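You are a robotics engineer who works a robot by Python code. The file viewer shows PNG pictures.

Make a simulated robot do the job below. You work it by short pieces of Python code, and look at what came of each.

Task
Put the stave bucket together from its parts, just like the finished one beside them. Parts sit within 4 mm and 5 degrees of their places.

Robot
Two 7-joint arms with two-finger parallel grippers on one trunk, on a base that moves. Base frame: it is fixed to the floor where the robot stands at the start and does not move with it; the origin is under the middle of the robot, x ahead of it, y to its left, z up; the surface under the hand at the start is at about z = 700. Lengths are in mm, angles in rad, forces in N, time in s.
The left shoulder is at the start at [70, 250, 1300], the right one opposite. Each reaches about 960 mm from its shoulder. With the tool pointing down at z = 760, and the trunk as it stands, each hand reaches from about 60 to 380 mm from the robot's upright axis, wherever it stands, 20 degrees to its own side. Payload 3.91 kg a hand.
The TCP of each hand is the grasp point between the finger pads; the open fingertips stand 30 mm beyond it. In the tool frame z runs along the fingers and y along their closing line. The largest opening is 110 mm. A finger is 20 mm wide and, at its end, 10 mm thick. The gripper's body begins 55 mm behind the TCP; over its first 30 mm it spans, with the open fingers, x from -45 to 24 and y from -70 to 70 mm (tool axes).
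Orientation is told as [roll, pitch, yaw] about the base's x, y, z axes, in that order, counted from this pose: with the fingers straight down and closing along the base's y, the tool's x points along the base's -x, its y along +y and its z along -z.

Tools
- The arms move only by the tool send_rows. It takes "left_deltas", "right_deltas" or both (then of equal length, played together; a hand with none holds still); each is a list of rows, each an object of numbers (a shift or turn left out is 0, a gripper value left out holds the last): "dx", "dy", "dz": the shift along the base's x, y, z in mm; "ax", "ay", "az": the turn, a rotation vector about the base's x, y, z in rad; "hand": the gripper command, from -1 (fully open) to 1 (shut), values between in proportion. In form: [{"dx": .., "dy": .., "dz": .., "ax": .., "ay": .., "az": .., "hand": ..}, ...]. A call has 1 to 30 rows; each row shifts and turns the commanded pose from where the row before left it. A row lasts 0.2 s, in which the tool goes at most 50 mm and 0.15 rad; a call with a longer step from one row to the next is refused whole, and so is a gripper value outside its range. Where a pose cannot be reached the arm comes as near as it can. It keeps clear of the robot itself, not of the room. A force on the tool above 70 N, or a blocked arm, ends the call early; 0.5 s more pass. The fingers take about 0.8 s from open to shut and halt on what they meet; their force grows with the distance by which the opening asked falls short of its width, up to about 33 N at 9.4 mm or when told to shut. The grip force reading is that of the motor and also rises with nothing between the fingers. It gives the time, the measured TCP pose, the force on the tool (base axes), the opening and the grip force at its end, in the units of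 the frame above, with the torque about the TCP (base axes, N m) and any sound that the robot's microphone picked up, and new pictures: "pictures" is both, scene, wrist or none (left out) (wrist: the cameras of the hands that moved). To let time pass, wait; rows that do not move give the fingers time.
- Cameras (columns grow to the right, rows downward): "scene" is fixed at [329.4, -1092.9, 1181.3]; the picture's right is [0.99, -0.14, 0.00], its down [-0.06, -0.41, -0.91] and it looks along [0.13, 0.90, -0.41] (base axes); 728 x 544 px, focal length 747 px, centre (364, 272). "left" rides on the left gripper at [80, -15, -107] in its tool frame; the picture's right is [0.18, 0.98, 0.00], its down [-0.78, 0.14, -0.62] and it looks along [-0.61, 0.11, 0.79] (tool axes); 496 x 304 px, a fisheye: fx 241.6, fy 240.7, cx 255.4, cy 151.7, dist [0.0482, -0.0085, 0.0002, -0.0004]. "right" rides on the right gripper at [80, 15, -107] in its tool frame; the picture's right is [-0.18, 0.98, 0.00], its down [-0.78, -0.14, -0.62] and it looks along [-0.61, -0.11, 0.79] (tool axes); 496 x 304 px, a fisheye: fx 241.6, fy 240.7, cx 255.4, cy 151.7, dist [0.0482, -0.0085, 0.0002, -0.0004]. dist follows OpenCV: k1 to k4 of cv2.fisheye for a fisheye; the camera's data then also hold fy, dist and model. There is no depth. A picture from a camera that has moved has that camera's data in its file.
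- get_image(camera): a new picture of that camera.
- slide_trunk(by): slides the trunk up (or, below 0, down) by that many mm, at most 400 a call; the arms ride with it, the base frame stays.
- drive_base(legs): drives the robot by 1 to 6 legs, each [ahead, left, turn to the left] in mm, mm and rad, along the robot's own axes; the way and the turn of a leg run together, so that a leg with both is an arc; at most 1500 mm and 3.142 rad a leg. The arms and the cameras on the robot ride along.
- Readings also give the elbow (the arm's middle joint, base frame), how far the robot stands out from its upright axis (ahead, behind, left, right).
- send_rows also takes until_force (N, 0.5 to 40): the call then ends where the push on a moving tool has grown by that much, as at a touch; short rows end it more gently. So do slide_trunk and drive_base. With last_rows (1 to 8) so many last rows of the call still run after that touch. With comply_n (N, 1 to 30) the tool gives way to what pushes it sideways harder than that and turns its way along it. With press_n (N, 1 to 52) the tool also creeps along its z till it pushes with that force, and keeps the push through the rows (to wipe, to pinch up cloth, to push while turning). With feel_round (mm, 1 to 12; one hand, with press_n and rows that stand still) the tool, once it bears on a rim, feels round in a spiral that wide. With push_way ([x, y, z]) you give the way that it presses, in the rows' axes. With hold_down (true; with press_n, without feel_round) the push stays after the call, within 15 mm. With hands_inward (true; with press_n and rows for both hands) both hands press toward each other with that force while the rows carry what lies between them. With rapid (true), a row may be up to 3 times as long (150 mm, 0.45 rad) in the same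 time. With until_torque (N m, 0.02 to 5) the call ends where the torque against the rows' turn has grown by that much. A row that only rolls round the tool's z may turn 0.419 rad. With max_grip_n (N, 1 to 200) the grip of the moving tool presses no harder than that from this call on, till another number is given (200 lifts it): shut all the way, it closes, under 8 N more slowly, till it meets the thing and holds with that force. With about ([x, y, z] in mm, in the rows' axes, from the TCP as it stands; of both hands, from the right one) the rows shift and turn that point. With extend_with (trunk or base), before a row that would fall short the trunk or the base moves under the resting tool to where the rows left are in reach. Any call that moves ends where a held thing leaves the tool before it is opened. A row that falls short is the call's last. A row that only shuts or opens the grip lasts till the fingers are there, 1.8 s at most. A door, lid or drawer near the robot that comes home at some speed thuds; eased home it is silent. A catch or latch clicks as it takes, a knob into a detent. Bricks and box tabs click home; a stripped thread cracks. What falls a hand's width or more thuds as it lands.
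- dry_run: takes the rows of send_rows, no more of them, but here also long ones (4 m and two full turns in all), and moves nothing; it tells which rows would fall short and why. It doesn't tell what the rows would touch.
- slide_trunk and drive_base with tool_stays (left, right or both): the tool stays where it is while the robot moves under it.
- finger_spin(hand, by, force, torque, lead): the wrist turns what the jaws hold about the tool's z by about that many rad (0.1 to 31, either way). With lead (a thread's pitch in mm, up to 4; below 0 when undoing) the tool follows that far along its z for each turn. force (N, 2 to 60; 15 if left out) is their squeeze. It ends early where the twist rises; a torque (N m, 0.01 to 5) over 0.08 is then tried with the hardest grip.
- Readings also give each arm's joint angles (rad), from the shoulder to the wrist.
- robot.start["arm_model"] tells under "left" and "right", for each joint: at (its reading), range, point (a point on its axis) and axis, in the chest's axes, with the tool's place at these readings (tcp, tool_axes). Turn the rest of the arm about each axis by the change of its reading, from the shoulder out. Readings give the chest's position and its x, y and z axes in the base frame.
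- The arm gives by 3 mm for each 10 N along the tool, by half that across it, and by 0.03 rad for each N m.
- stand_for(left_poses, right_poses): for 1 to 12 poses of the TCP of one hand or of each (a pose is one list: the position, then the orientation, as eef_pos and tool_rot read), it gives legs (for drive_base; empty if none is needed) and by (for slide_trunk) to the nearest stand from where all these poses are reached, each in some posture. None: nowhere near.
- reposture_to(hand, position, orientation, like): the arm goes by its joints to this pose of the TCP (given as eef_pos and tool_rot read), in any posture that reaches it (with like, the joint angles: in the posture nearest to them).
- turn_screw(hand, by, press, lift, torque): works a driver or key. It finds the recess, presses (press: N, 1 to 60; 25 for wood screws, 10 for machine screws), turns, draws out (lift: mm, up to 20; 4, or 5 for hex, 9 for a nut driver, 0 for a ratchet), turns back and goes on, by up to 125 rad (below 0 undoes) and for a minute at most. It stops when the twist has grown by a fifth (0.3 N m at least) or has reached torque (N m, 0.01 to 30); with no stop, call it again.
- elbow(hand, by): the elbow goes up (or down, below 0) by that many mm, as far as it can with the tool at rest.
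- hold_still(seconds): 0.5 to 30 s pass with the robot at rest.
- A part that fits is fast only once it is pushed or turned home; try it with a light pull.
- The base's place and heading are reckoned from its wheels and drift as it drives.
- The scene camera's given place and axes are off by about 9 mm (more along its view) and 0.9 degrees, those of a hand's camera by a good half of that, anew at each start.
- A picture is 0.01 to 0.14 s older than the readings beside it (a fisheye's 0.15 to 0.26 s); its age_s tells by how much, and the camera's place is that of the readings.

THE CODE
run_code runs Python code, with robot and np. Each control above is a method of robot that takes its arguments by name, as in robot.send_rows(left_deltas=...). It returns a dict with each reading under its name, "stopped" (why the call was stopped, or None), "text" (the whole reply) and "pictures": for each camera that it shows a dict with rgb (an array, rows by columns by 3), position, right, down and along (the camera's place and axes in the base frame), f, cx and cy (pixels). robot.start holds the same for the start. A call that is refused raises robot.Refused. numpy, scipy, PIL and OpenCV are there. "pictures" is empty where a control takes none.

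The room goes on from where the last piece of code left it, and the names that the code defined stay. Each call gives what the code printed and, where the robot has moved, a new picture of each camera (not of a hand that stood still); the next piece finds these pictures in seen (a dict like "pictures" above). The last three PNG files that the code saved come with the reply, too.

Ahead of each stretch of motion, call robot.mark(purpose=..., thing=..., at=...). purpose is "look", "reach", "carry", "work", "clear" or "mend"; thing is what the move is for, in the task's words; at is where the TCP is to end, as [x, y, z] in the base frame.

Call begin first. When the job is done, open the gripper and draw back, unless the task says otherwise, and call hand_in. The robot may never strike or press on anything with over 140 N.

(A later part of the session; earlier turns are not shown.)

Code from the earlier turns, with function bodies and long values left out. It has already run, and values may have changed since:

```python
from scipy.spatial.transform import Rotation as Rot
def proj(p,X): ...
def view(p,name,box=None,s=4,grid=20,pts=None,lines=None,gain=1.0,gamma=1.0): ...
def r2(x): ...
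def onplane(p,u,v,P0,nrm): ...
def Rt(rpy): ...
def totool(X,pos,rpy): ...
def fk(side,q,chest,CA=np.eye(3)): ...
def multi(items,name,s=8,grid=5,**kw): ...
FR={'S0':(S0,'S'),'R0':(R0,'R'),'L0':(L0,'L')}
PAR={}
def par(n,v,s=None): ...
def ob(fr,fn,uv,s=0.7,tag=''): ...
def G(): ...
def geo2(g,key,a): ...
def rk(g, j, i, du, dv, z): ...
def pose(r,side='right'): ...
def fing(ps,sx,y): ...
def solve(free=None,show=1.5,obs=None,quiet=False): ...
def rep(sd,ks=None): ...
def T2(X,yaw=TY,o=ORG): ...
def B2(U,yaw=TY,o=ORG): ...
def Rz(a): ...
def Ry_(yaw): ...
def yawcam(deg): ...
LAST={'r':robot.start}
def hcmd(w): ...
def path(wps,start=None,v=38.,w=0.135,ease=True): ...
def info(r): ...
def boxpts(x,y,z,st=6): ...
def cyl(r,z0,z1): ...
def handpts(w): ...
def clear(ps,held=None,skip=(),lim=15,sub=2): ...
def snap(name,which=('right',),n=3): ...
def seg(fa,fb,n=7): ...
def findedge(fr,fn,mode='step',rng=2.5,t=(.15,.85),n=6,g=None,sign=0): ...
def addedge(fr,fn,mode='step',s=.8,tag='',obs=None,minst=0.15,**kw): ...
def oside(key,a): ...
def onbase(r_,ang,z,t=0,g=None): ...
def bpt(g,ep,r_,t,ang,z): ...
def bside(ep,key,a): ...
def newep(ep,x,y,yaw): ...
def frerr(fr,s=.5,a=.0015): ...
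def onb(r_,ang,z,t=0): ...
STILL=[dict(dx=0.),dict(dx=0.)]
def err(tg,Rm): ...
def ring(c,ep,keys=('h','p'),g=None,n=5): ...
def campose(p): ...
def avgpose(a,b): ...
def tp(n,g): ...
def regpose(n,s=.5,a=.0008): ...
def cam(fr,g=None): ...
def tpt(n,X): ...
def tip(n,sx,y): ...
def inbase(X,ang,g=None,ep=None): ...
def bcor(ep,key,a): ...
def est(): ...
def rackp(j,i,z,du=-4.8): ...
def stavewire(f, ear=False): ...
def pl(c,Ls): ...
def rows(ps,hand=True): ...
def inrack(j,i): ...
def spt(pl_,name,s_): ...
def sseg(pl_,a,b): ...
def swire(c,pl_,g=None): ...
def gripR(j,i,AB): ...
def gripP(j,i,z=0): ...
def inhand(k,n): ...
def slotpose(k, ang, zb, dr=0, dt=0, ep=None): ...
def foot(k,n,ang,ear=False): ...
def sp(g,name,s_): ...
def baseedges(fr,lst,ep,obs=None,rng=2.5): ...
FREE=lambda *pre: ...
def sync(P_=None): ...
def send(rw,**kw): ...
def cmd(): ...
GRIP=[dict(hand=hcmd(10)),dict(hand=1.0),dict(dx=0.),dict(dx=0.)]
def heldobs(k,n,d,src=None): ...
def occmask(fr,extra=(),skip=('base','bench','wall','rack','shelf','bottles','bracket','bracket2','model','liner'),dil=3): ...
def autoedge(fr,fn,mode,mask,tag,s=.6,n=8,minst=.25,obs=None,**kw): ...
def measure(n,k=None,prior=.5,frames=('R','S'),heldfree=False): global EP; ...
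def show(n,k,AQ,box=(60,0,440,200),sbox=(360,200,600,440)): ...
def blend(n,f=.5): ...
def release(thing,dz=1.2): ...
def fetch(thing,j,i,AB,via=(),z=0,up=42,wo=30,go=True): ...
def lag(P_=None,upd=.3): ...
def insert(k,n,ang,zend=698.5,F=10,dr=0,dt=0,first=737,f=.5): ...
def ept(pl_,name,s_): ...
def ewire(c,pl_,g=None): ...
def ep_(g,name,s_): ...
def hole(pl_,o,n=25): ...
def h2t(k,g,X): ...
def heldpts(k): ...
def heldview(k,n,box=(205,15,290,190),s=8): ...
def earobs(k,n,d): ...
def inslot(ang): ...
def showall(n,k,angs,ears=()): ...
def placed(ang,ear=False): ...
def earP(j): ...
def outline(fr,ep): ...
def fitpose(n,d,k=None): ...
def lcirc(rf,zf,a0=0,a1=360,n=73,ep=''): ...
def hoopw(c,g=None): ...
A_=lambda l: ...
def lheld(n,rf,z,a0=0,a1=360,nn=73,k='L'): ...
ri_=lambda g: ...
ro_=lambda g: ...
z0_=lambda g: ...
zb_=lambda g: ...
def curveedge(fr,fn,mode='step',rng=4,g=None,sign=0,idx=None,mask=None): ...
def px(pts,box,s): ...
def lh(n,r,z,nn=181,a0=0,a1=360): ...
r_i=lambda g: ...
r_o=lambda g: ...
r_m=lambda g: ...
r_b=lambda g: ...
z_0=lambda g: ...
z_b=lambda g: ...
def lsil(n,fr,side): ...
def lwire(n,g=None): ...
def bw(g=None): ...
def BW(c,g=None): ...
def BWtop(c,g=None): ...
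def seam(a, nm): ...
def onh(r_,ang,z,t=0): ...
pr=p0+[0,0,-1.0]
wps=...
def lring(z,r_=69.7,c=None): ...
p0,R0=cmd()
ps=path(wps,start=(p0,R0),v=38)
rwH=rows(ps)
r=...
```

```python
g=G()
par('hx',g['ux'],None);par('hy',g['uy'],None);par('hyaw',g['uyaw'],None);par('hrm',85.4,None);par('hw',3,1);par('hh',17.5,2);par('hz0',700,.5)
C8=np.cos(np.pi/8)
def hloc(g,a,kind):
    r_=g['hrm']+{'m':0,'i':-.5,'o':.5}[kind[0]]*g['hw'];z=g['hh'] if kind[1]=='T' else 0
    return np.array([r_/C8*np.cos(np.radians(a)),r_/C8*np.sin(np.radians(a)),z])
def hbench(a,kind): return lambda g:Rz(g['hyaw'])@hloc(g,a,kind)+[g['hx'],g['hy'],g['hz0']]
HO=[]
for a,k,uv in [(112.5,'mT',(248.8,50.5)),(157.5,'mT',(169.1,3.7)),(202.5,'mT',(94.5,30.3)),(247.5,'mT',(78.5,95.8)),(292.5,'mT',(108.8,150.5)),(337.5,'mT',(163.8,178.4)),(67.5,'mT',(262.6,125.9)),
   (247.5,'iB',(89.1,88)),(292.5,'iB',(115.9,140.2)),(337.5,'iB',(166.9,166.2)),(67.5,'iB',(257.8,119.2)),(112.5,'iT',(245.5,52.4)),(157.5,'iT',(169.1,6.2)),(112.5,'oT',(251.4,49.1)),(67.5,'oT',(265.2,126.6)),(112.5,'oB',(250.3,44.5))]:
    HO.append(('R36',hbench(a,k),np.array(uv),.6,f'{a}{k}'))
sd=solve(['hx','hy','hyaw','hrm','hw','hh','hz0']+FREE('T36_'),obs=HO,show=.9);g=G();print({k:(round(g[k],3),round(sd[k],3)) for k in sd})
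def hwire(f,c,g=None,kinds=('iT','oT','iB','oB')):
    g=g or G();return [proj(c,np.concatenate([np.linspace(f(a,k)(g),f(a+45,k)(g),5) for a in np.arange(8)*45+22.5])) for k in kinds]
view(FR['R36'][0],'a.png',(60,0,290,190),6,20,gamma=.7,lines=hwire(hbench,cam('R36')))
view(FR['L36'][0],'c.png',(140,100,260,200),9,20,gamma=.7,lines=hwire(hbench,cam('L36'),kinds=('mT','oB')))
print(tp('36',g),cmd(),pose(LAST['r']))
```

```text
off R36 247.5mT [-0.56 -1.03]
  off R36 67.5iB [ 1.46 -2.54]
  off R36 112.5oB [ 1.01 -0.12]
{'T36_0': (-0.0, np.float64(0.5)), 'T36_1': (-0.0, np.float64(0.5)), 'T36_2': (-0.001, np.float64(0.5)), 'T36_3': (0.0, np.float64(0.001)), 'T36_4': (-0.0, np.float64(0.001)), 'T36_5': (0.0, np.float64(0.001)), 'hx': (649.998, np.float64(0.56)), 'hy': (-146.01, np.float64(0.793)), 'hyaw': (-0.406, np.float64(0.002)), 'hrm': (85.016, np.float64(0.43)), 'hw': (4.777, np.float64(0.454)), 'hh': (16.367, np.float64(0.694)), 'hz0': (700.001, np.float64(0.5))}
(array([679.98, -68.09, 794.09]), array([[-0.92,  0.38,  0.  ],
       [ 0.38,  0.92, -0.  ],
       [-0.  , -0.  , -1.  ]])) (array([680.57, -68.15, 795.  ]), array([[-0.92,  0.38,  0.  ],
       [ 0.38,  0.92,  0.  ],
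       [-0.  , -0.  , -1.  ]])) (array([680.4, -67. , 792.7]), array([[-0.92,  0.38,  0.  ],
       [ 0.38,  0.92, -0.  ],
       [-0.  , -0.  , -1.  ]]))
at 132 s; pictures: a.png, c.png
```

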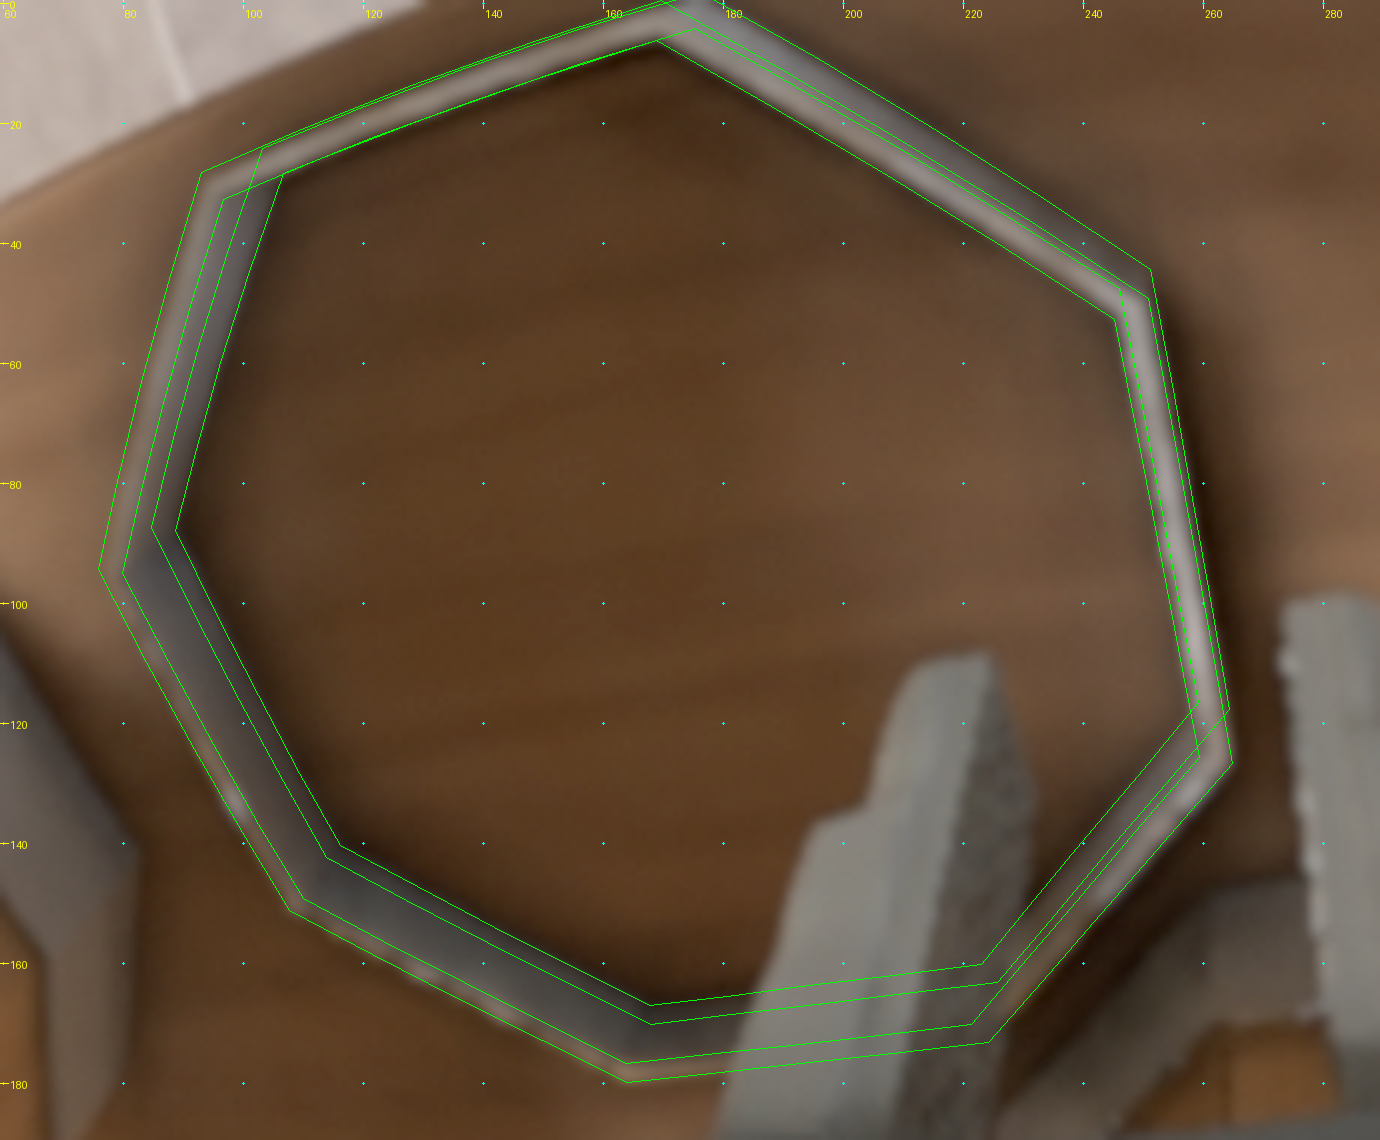

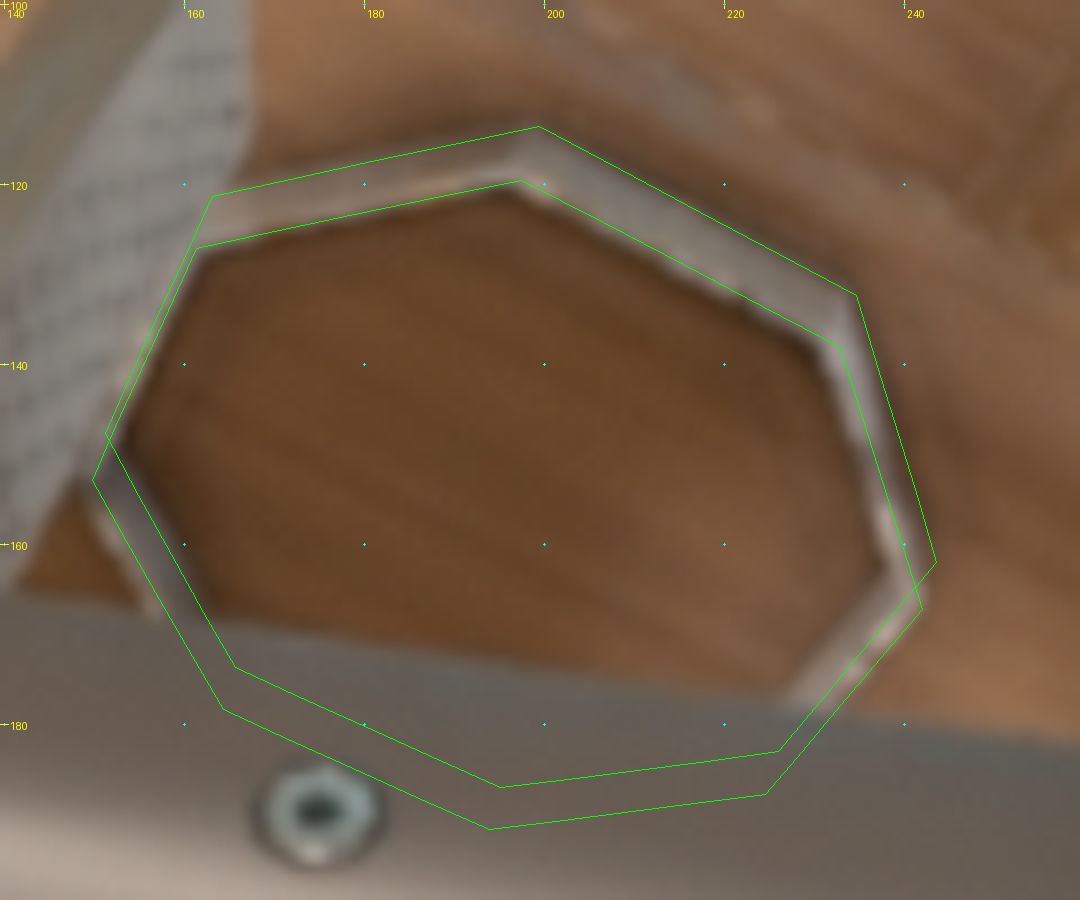

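```python
g=G();cH=np.array([g['hx'],g['hy'],0]);hy=g['hyaw'];RH=Ry_(hy)
pk=onh(g['hrm'],90,737.0)
p0,R0=cmd();off=p0-tp('36',g)[0];print(pk,off,GRIP)
pkc=pk+off*[.5,.5,.5]
ps=path([(pkc+[0,0,20],RH,18,22),(pkc,RH,18,12)],start=(p0,R0))
clear(ps,lim=25)
r=send(rows(ps)+STILL);info(r)
snap('37',('right','left'));regpose('37')
view(FR['R37'][0],'a.png',(0,0,330,220),4.5,20,gamma=.7,lines=hwire(hbench,cam('R37'),kinds=('iT','oT')))
```

```text
[683.6  -67.92 737.  ] [ 0.59 -0.06  0.91] [{'hand': 0.8181818181818181}, {'hand': 1.0}, {'dx': 0.0}, {'dx': 0.0}]
rows 5 near: {('body', 'model'): (21.7, 5), ('wrist', 'model'): (18.7, 5), ('fing', 'bench'): (7.5, 5)}
t 133.7 stop: None | pos [684.2 -67.1 737.5] uv [-29.75 338.68] rot [-0.003, -0.001, -0.406] F [0.6, 0.4, -0.5] M [0.01, -0.03, 0.0] w 18.4 gf 0.1
   q [0.873, 0.045, -1.1, 0.691, 0.812, -1.278, 0.998] elbow [383.8, -250.7, 1047.6] chest [2.2, -0.3, 1299.4] {}
at 134 s; pictures: scene, right, a.png
```

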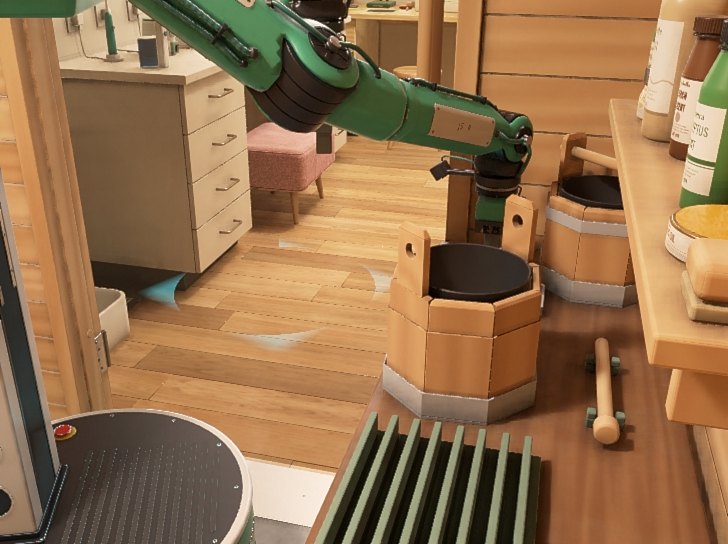

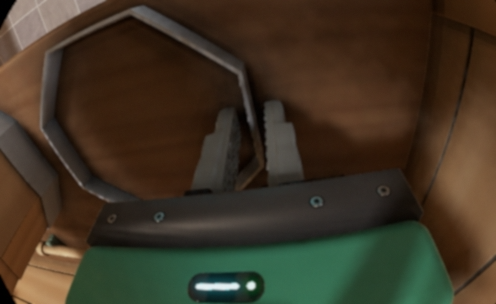

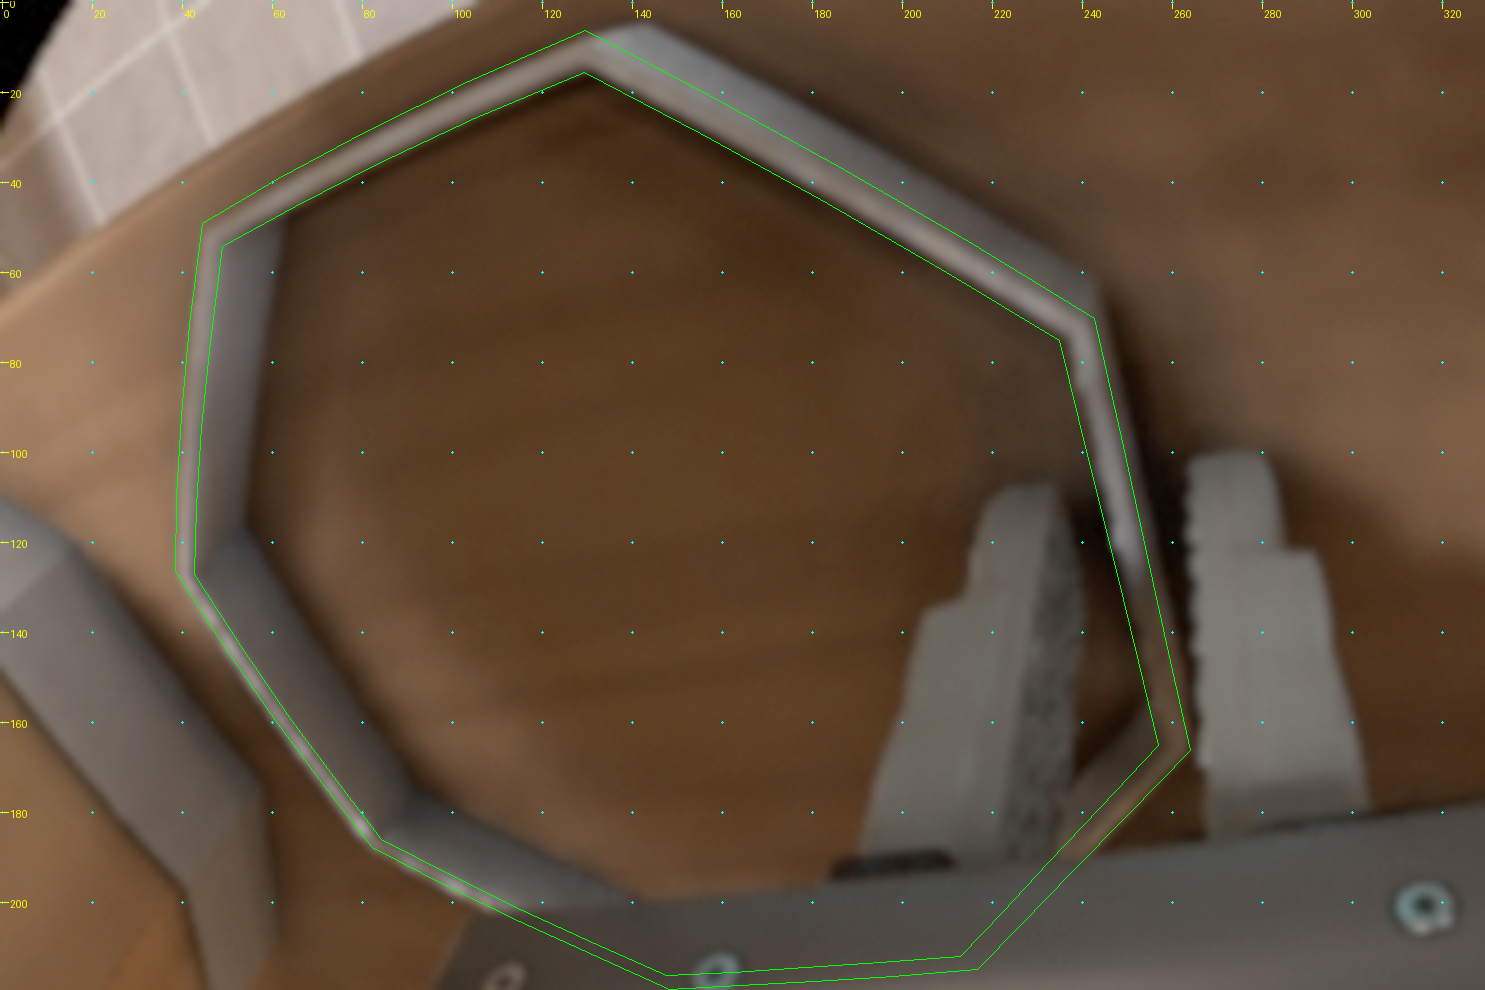

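```python
r=send(GRIP);info(r)
snap('38',('right',));regpose('38')
robot.mark(purpose='carry',thing='upper hoop',at=[float(x) for x in onb(85,90,875)])
p0,R0=cmd()
if r['right_gripper_width']>1.0:
    ps=path([(p0+[0,0,8],R0,None,8),(p0+[0,0,40],R0,None,16)],start=(p0,R0),ease=False)
    r=send(rows(ps,hand=False)+STILL+STILL[:1]);info(r)
    snap('39',('right','left','scene'));regpose('39')
    view(FR['R38'][0],'a.png',(0,0,330,220),4,20,gamma=.7,lines=hwire(hbench,cam('R38'),kinds=('iT','oT')))
    view(FR['R39'][0],'b.png',(0,0,330,220),4,20,gamma=.7,lines=hwire(hbench,cam('R38'),kinds=('iT','oT')))
```

```text
t 135.1 stop: None | pos [684.2 -67.  737.6] uv [-29.79 338.77] rot [-0.003, 0.001, -0.406] F [0.4, 0.7, -0.1] M [0.0, -0.01, 0.04] w 2.5 gf 33.1
   q [0.873, 0.044, -1.1, 0.691, 0.812, -1.279, 0.997] elbow [383.8, -250.7, 1047.6] chest [2.3, -0.3, 1299.4] {}
t 136.6 stop: None | pos [683.3 -67.1 776.5] uv [-30.58 338.32] rot [0.001, 0.003, -0.406] F [0.0, -0.2, -2.1] M [0.19, -0.09, -0.02] w 2.5 gf 33.1
   q [0.897, 0.106, -1.117, 0.843, 0.843, -1.365, 1.061] elbow [387.5, -274.2, 1053.8] chest [2.9, -0.3, 1298.1] {}
at 137 s; pictures: scene, right, a.png, b.png
```

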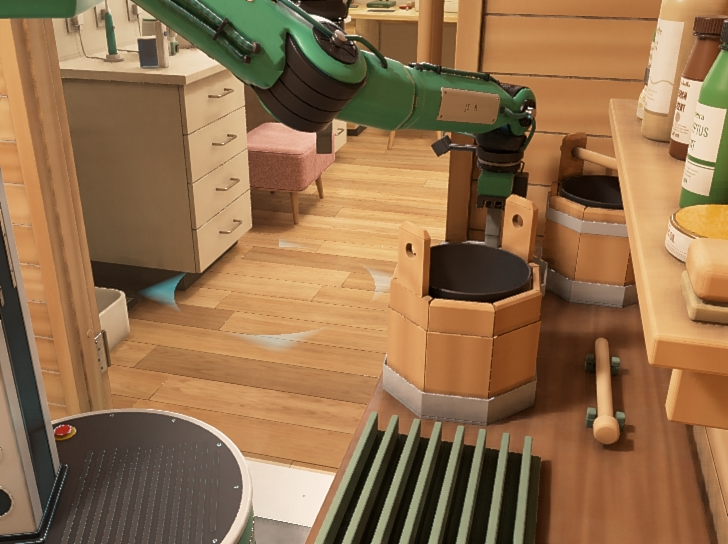

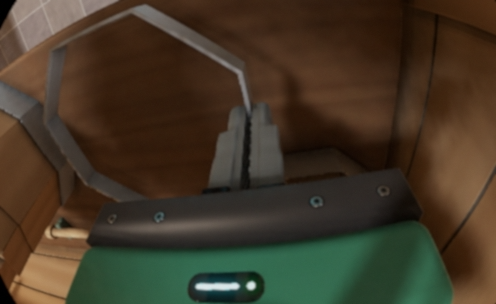

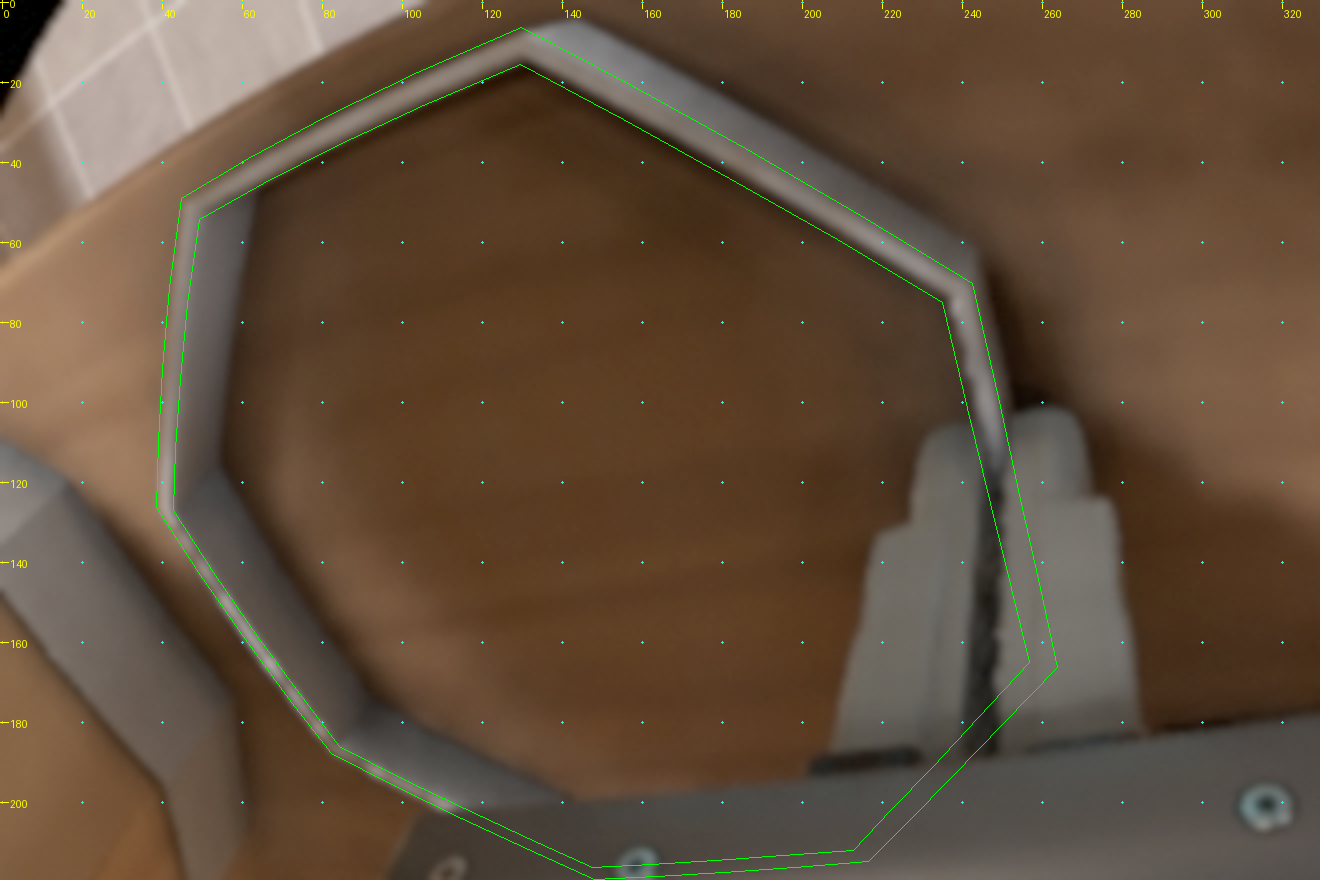

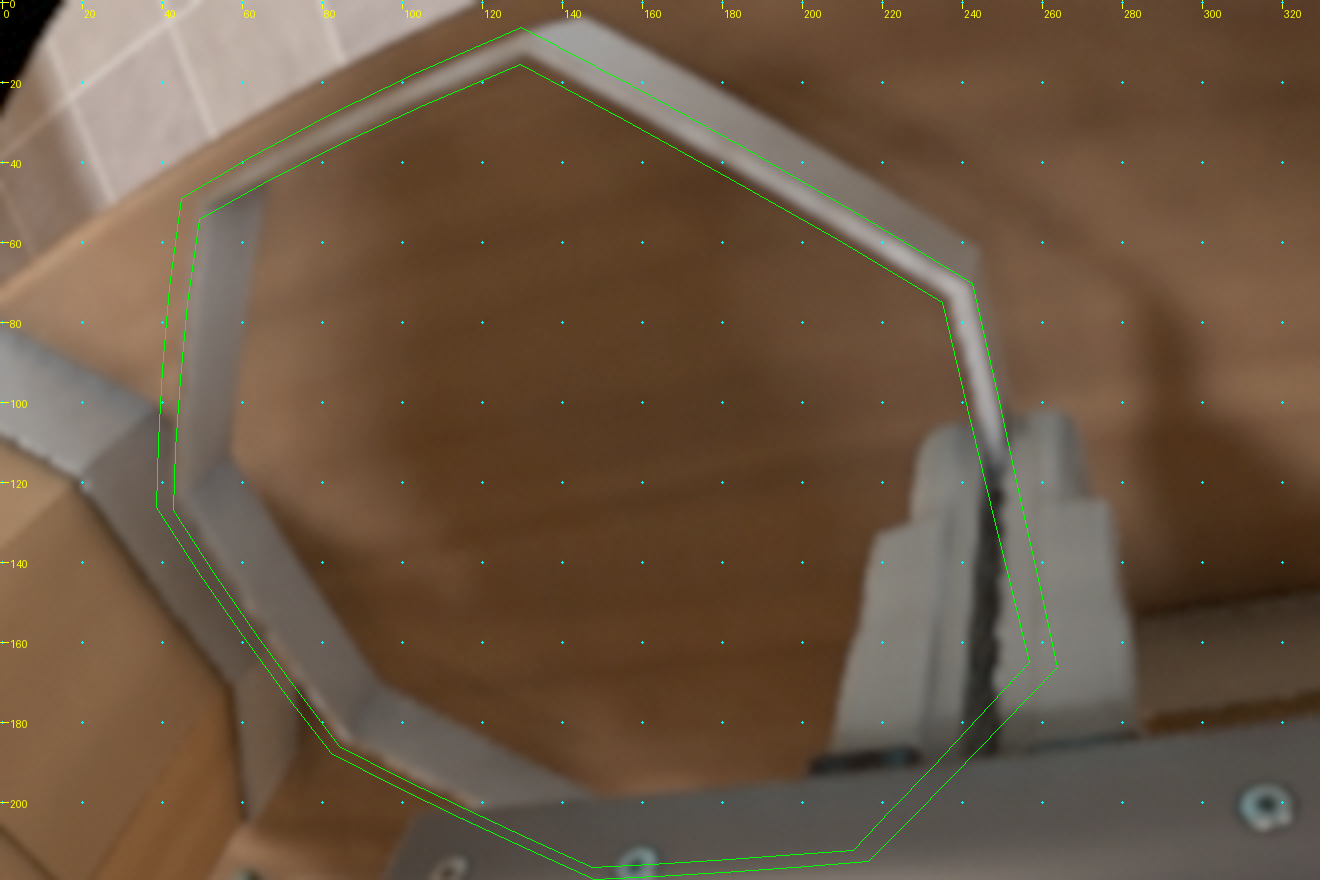

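```python
view(FR['R39'][0],'a.png',(30,0,160,130),10,10,gamma=.7,gain=1.3)
view(FR['R39'][0],'b.png',(130,0,270,130),10,10,gamma=.7,gain=1.3)
view(FR['R39'][0],'c.png',(30,100,170,210),10,10,gamma=.7,gain=1.3)
```

```text
at 137 s; pictures: a.png, b.png, c.png
```

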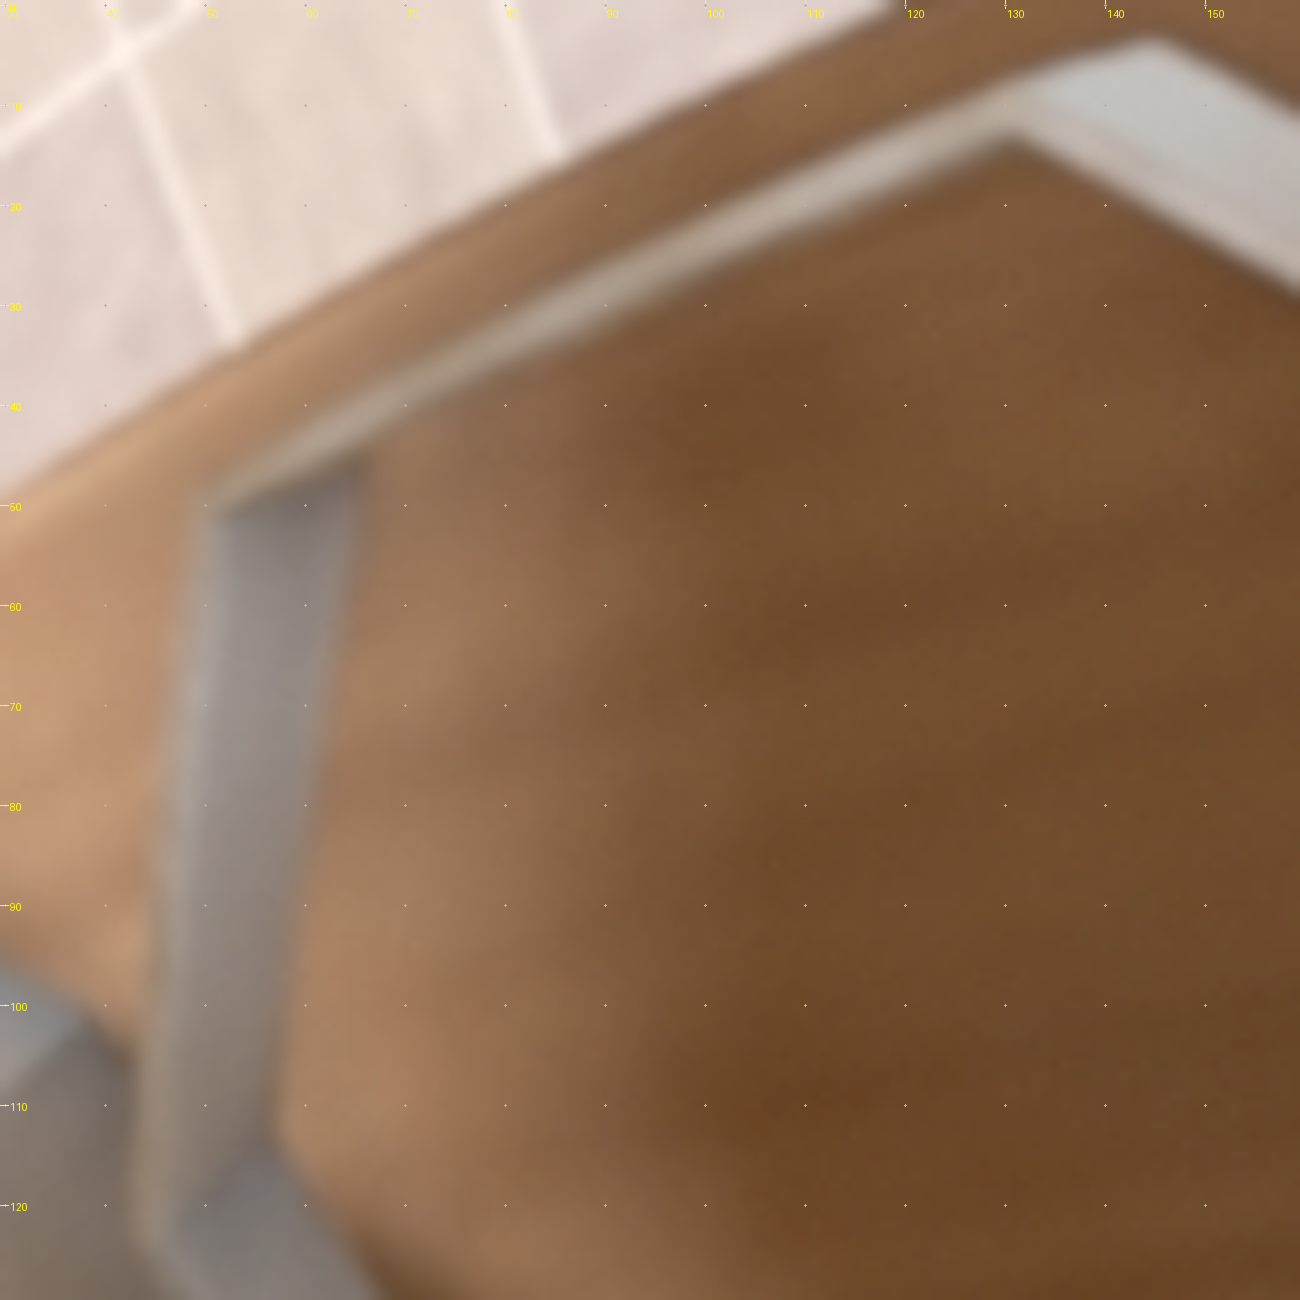

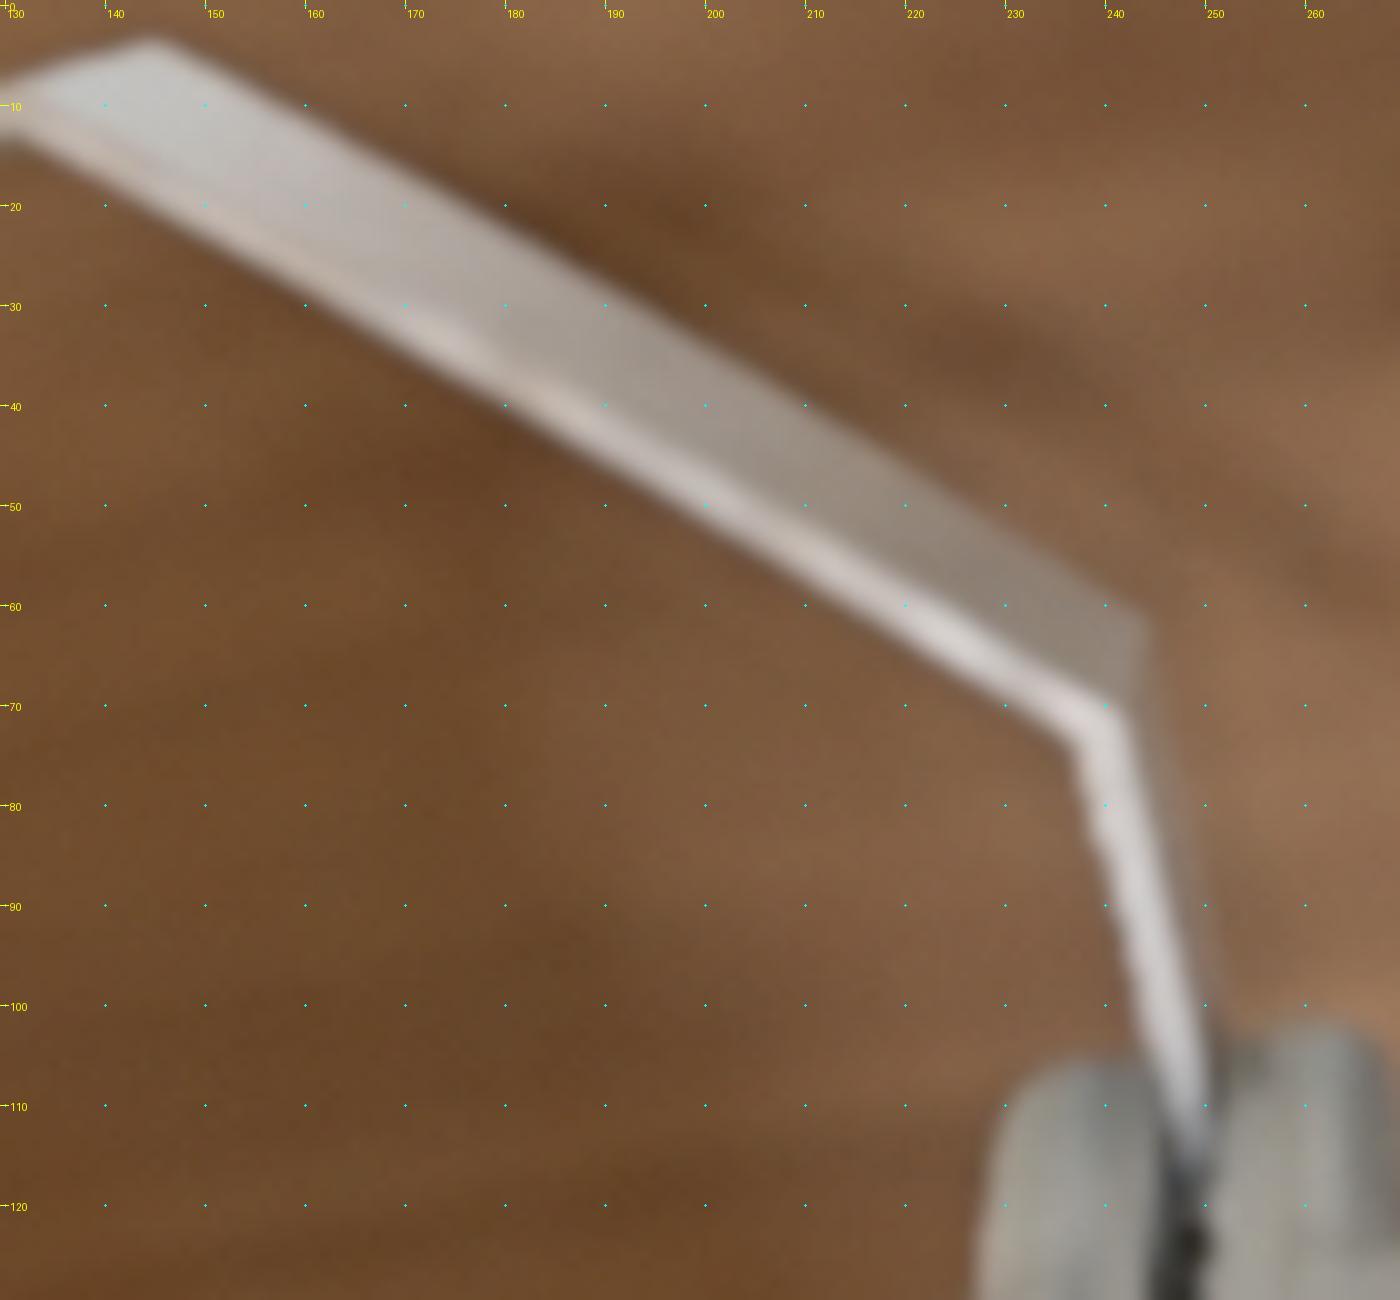

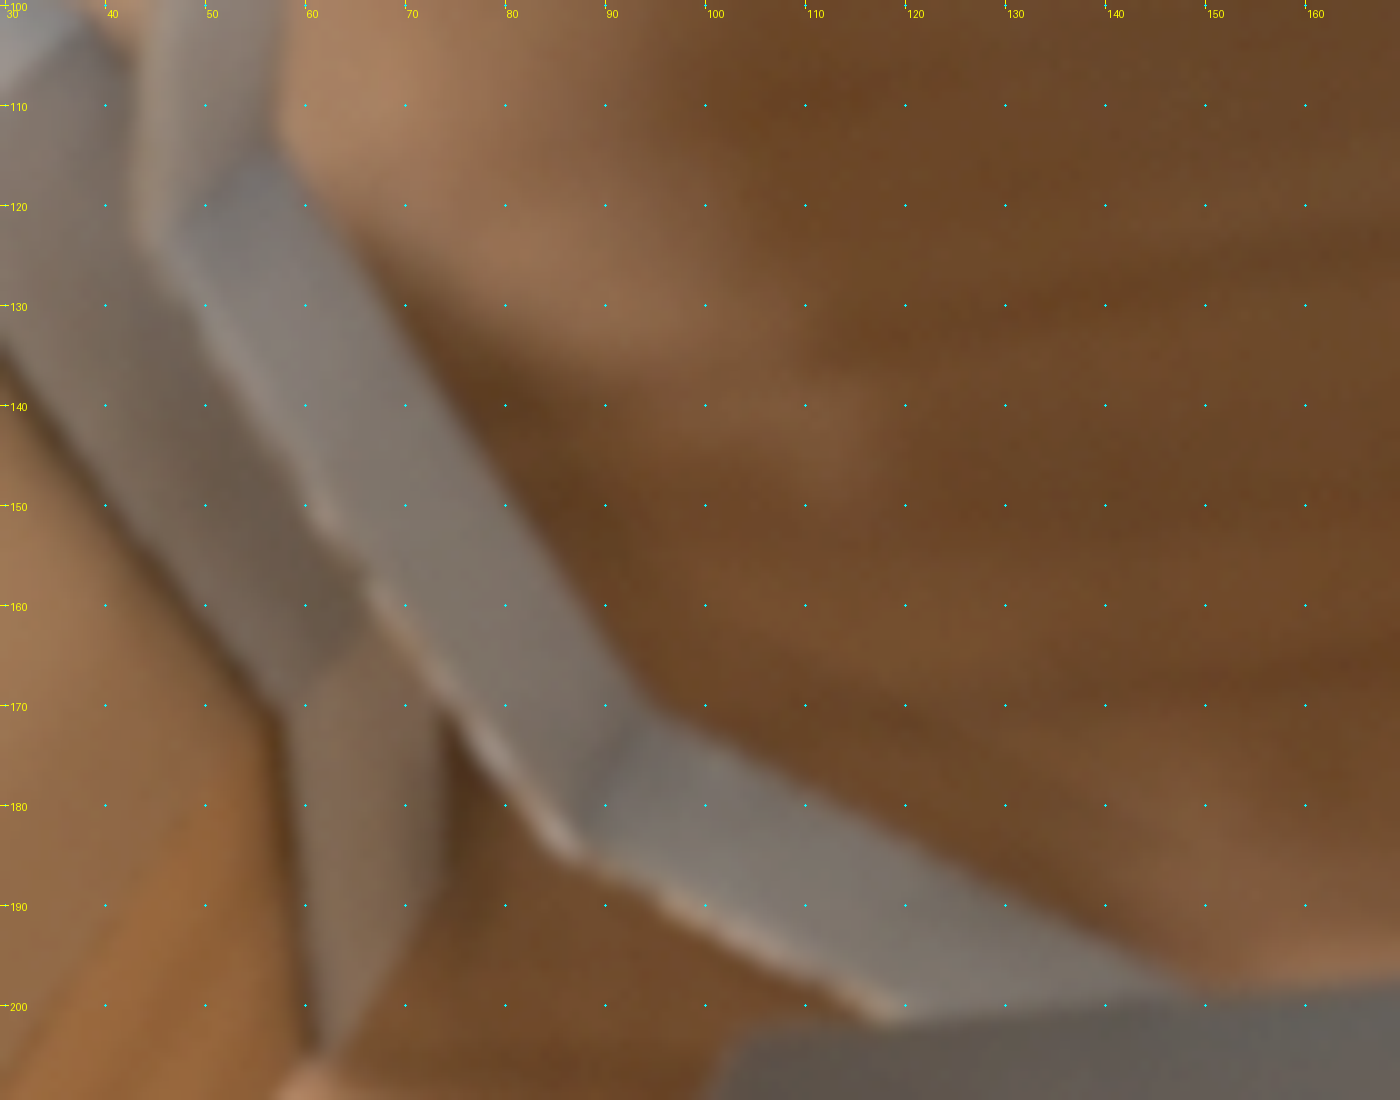

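```python
DEPH=10.
for i,s_ in enumerate((1.5,.7,1.5,.1,.05,.02)): par(f'Hh_{i}',0,s_)
def htool(g,a,kind,k='Hh'):
    X=hloc(g,a,kind);Y=np.array([-X[0],X[1]-g['hrm'],g['hh']-X[2]-DEPH/2])
    e=np.array([g[f'{k}_{i}'] for i in range(6)])
    return Rot.from_rotvec(e[3:]).apply(Y)+e[:3]+[0,0,30-DEPH/2]
def hheld(n,k='Hh'):
    def F(a,kind):
        def f(g):
            P_,Rm=tp(n,g);return Rm@htool(g,a,kind,k)+P_
        return f
    return F
HO=[o for o in HO if o[0]=='R36' and o[4]!='67.5iB']
for a,k,uv in [(112.5,'mT',(239.1,72.8)),(157.5,'mT',(129.5,11.1)),(157.5,'oB',(143.9,4.4)),(202.5,'mT',(46.8,51.7)),(247.5,'mT',(40.8,126.6)),(247.5,'iB',(53.9,116.2)),(292.5,'mT',(82.8,187.3)),(292.5,'iB',(92.4,174.6)),(67.5,'mT',(259.9,165.7))]:
    HO.append(('R37',hbench(a,k),np.array(uv),.7,f'{a}{k}'))
P39=[(112.5,'mT',(239.4,72.2)),(112.5,'iT',(236.5,74.2)),(112.5,'oT',(242,70.3)),(112.5,'oB',(244.3,61.2)),(157.5,'mT',(130.8,10.3)),(157.5,'iT',(130.8,13.3)),(157.5,'oB',(144.8,3.0)),(202.5,'mT',(50,49.7)),(247.5,'mT',(44.5,123.3)),(247.5,'iB',(57.3,113.5)),(292.5,'mT',(86.3,184.3)),(292.5,'iB',(94.8,170))]
for a,k,uv in P39: HO.append(('R39',hheld('39')(a,k),np.array(uv),.6,f'{a}{k}'))
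PAR['hw'][1:]=[3,.3]
sd=solve(['hx','hy','hyaw','hrm','hw','hh','hz0']+FREE('T36_')+FREE('T37_')+FREE('Hh_'),obs=HO,show=.9);g=G();print({k:(round(g[k],3),round(sd[k],3)) for k in sd if k[0]!='T'})
view(FR['R39'][0],'a.png',(20,0,290,220),5,20,gamma=.7,lines=hwire(hheld('39'),cam('R39')))
view(FR['L39'][0],'c.png',(120,100,280,200),8,20,gamma=.7,lines=hwire(hheld('39'),cam('L39'),kinds=('mT','oB')))
```

```text
off R36 247.5mT [-0.47 -0.91]
  off R36 337.5iB [1.27 0.77]
  off R36 112.5oT [-1.18  0.63]
  off R37 157.5oB [-1.07 -0.17]
{'hx': (649.932, np.float64(0.403)), 'hy': (-145.277, np.float64(0.601)), 'hyaw': (-0.406, np.float64(0.002)), 'hrm': (84.553, np.float64(0.334)), 'hw': (3.522, np.float64(0.239)), 'hh': (17.307, np.float64(0.358)), 'hz0': (699.98, np.float64(0.48)), 'Hh_0': (0.524, np.float64(0.343)), 'Hh_1': (0.033, np.float64(0.214)), 'Hh_2': (0.329, np.float64(0.846)), 'Hh_3': (-0.03, np.float64(0.004)), 'Hh_4': (-0.001, np.float64(0.007)), 'Hh_5': (-0.002, np.float64(0.002))}
at 137 s; pictures: a.png, c.png
```

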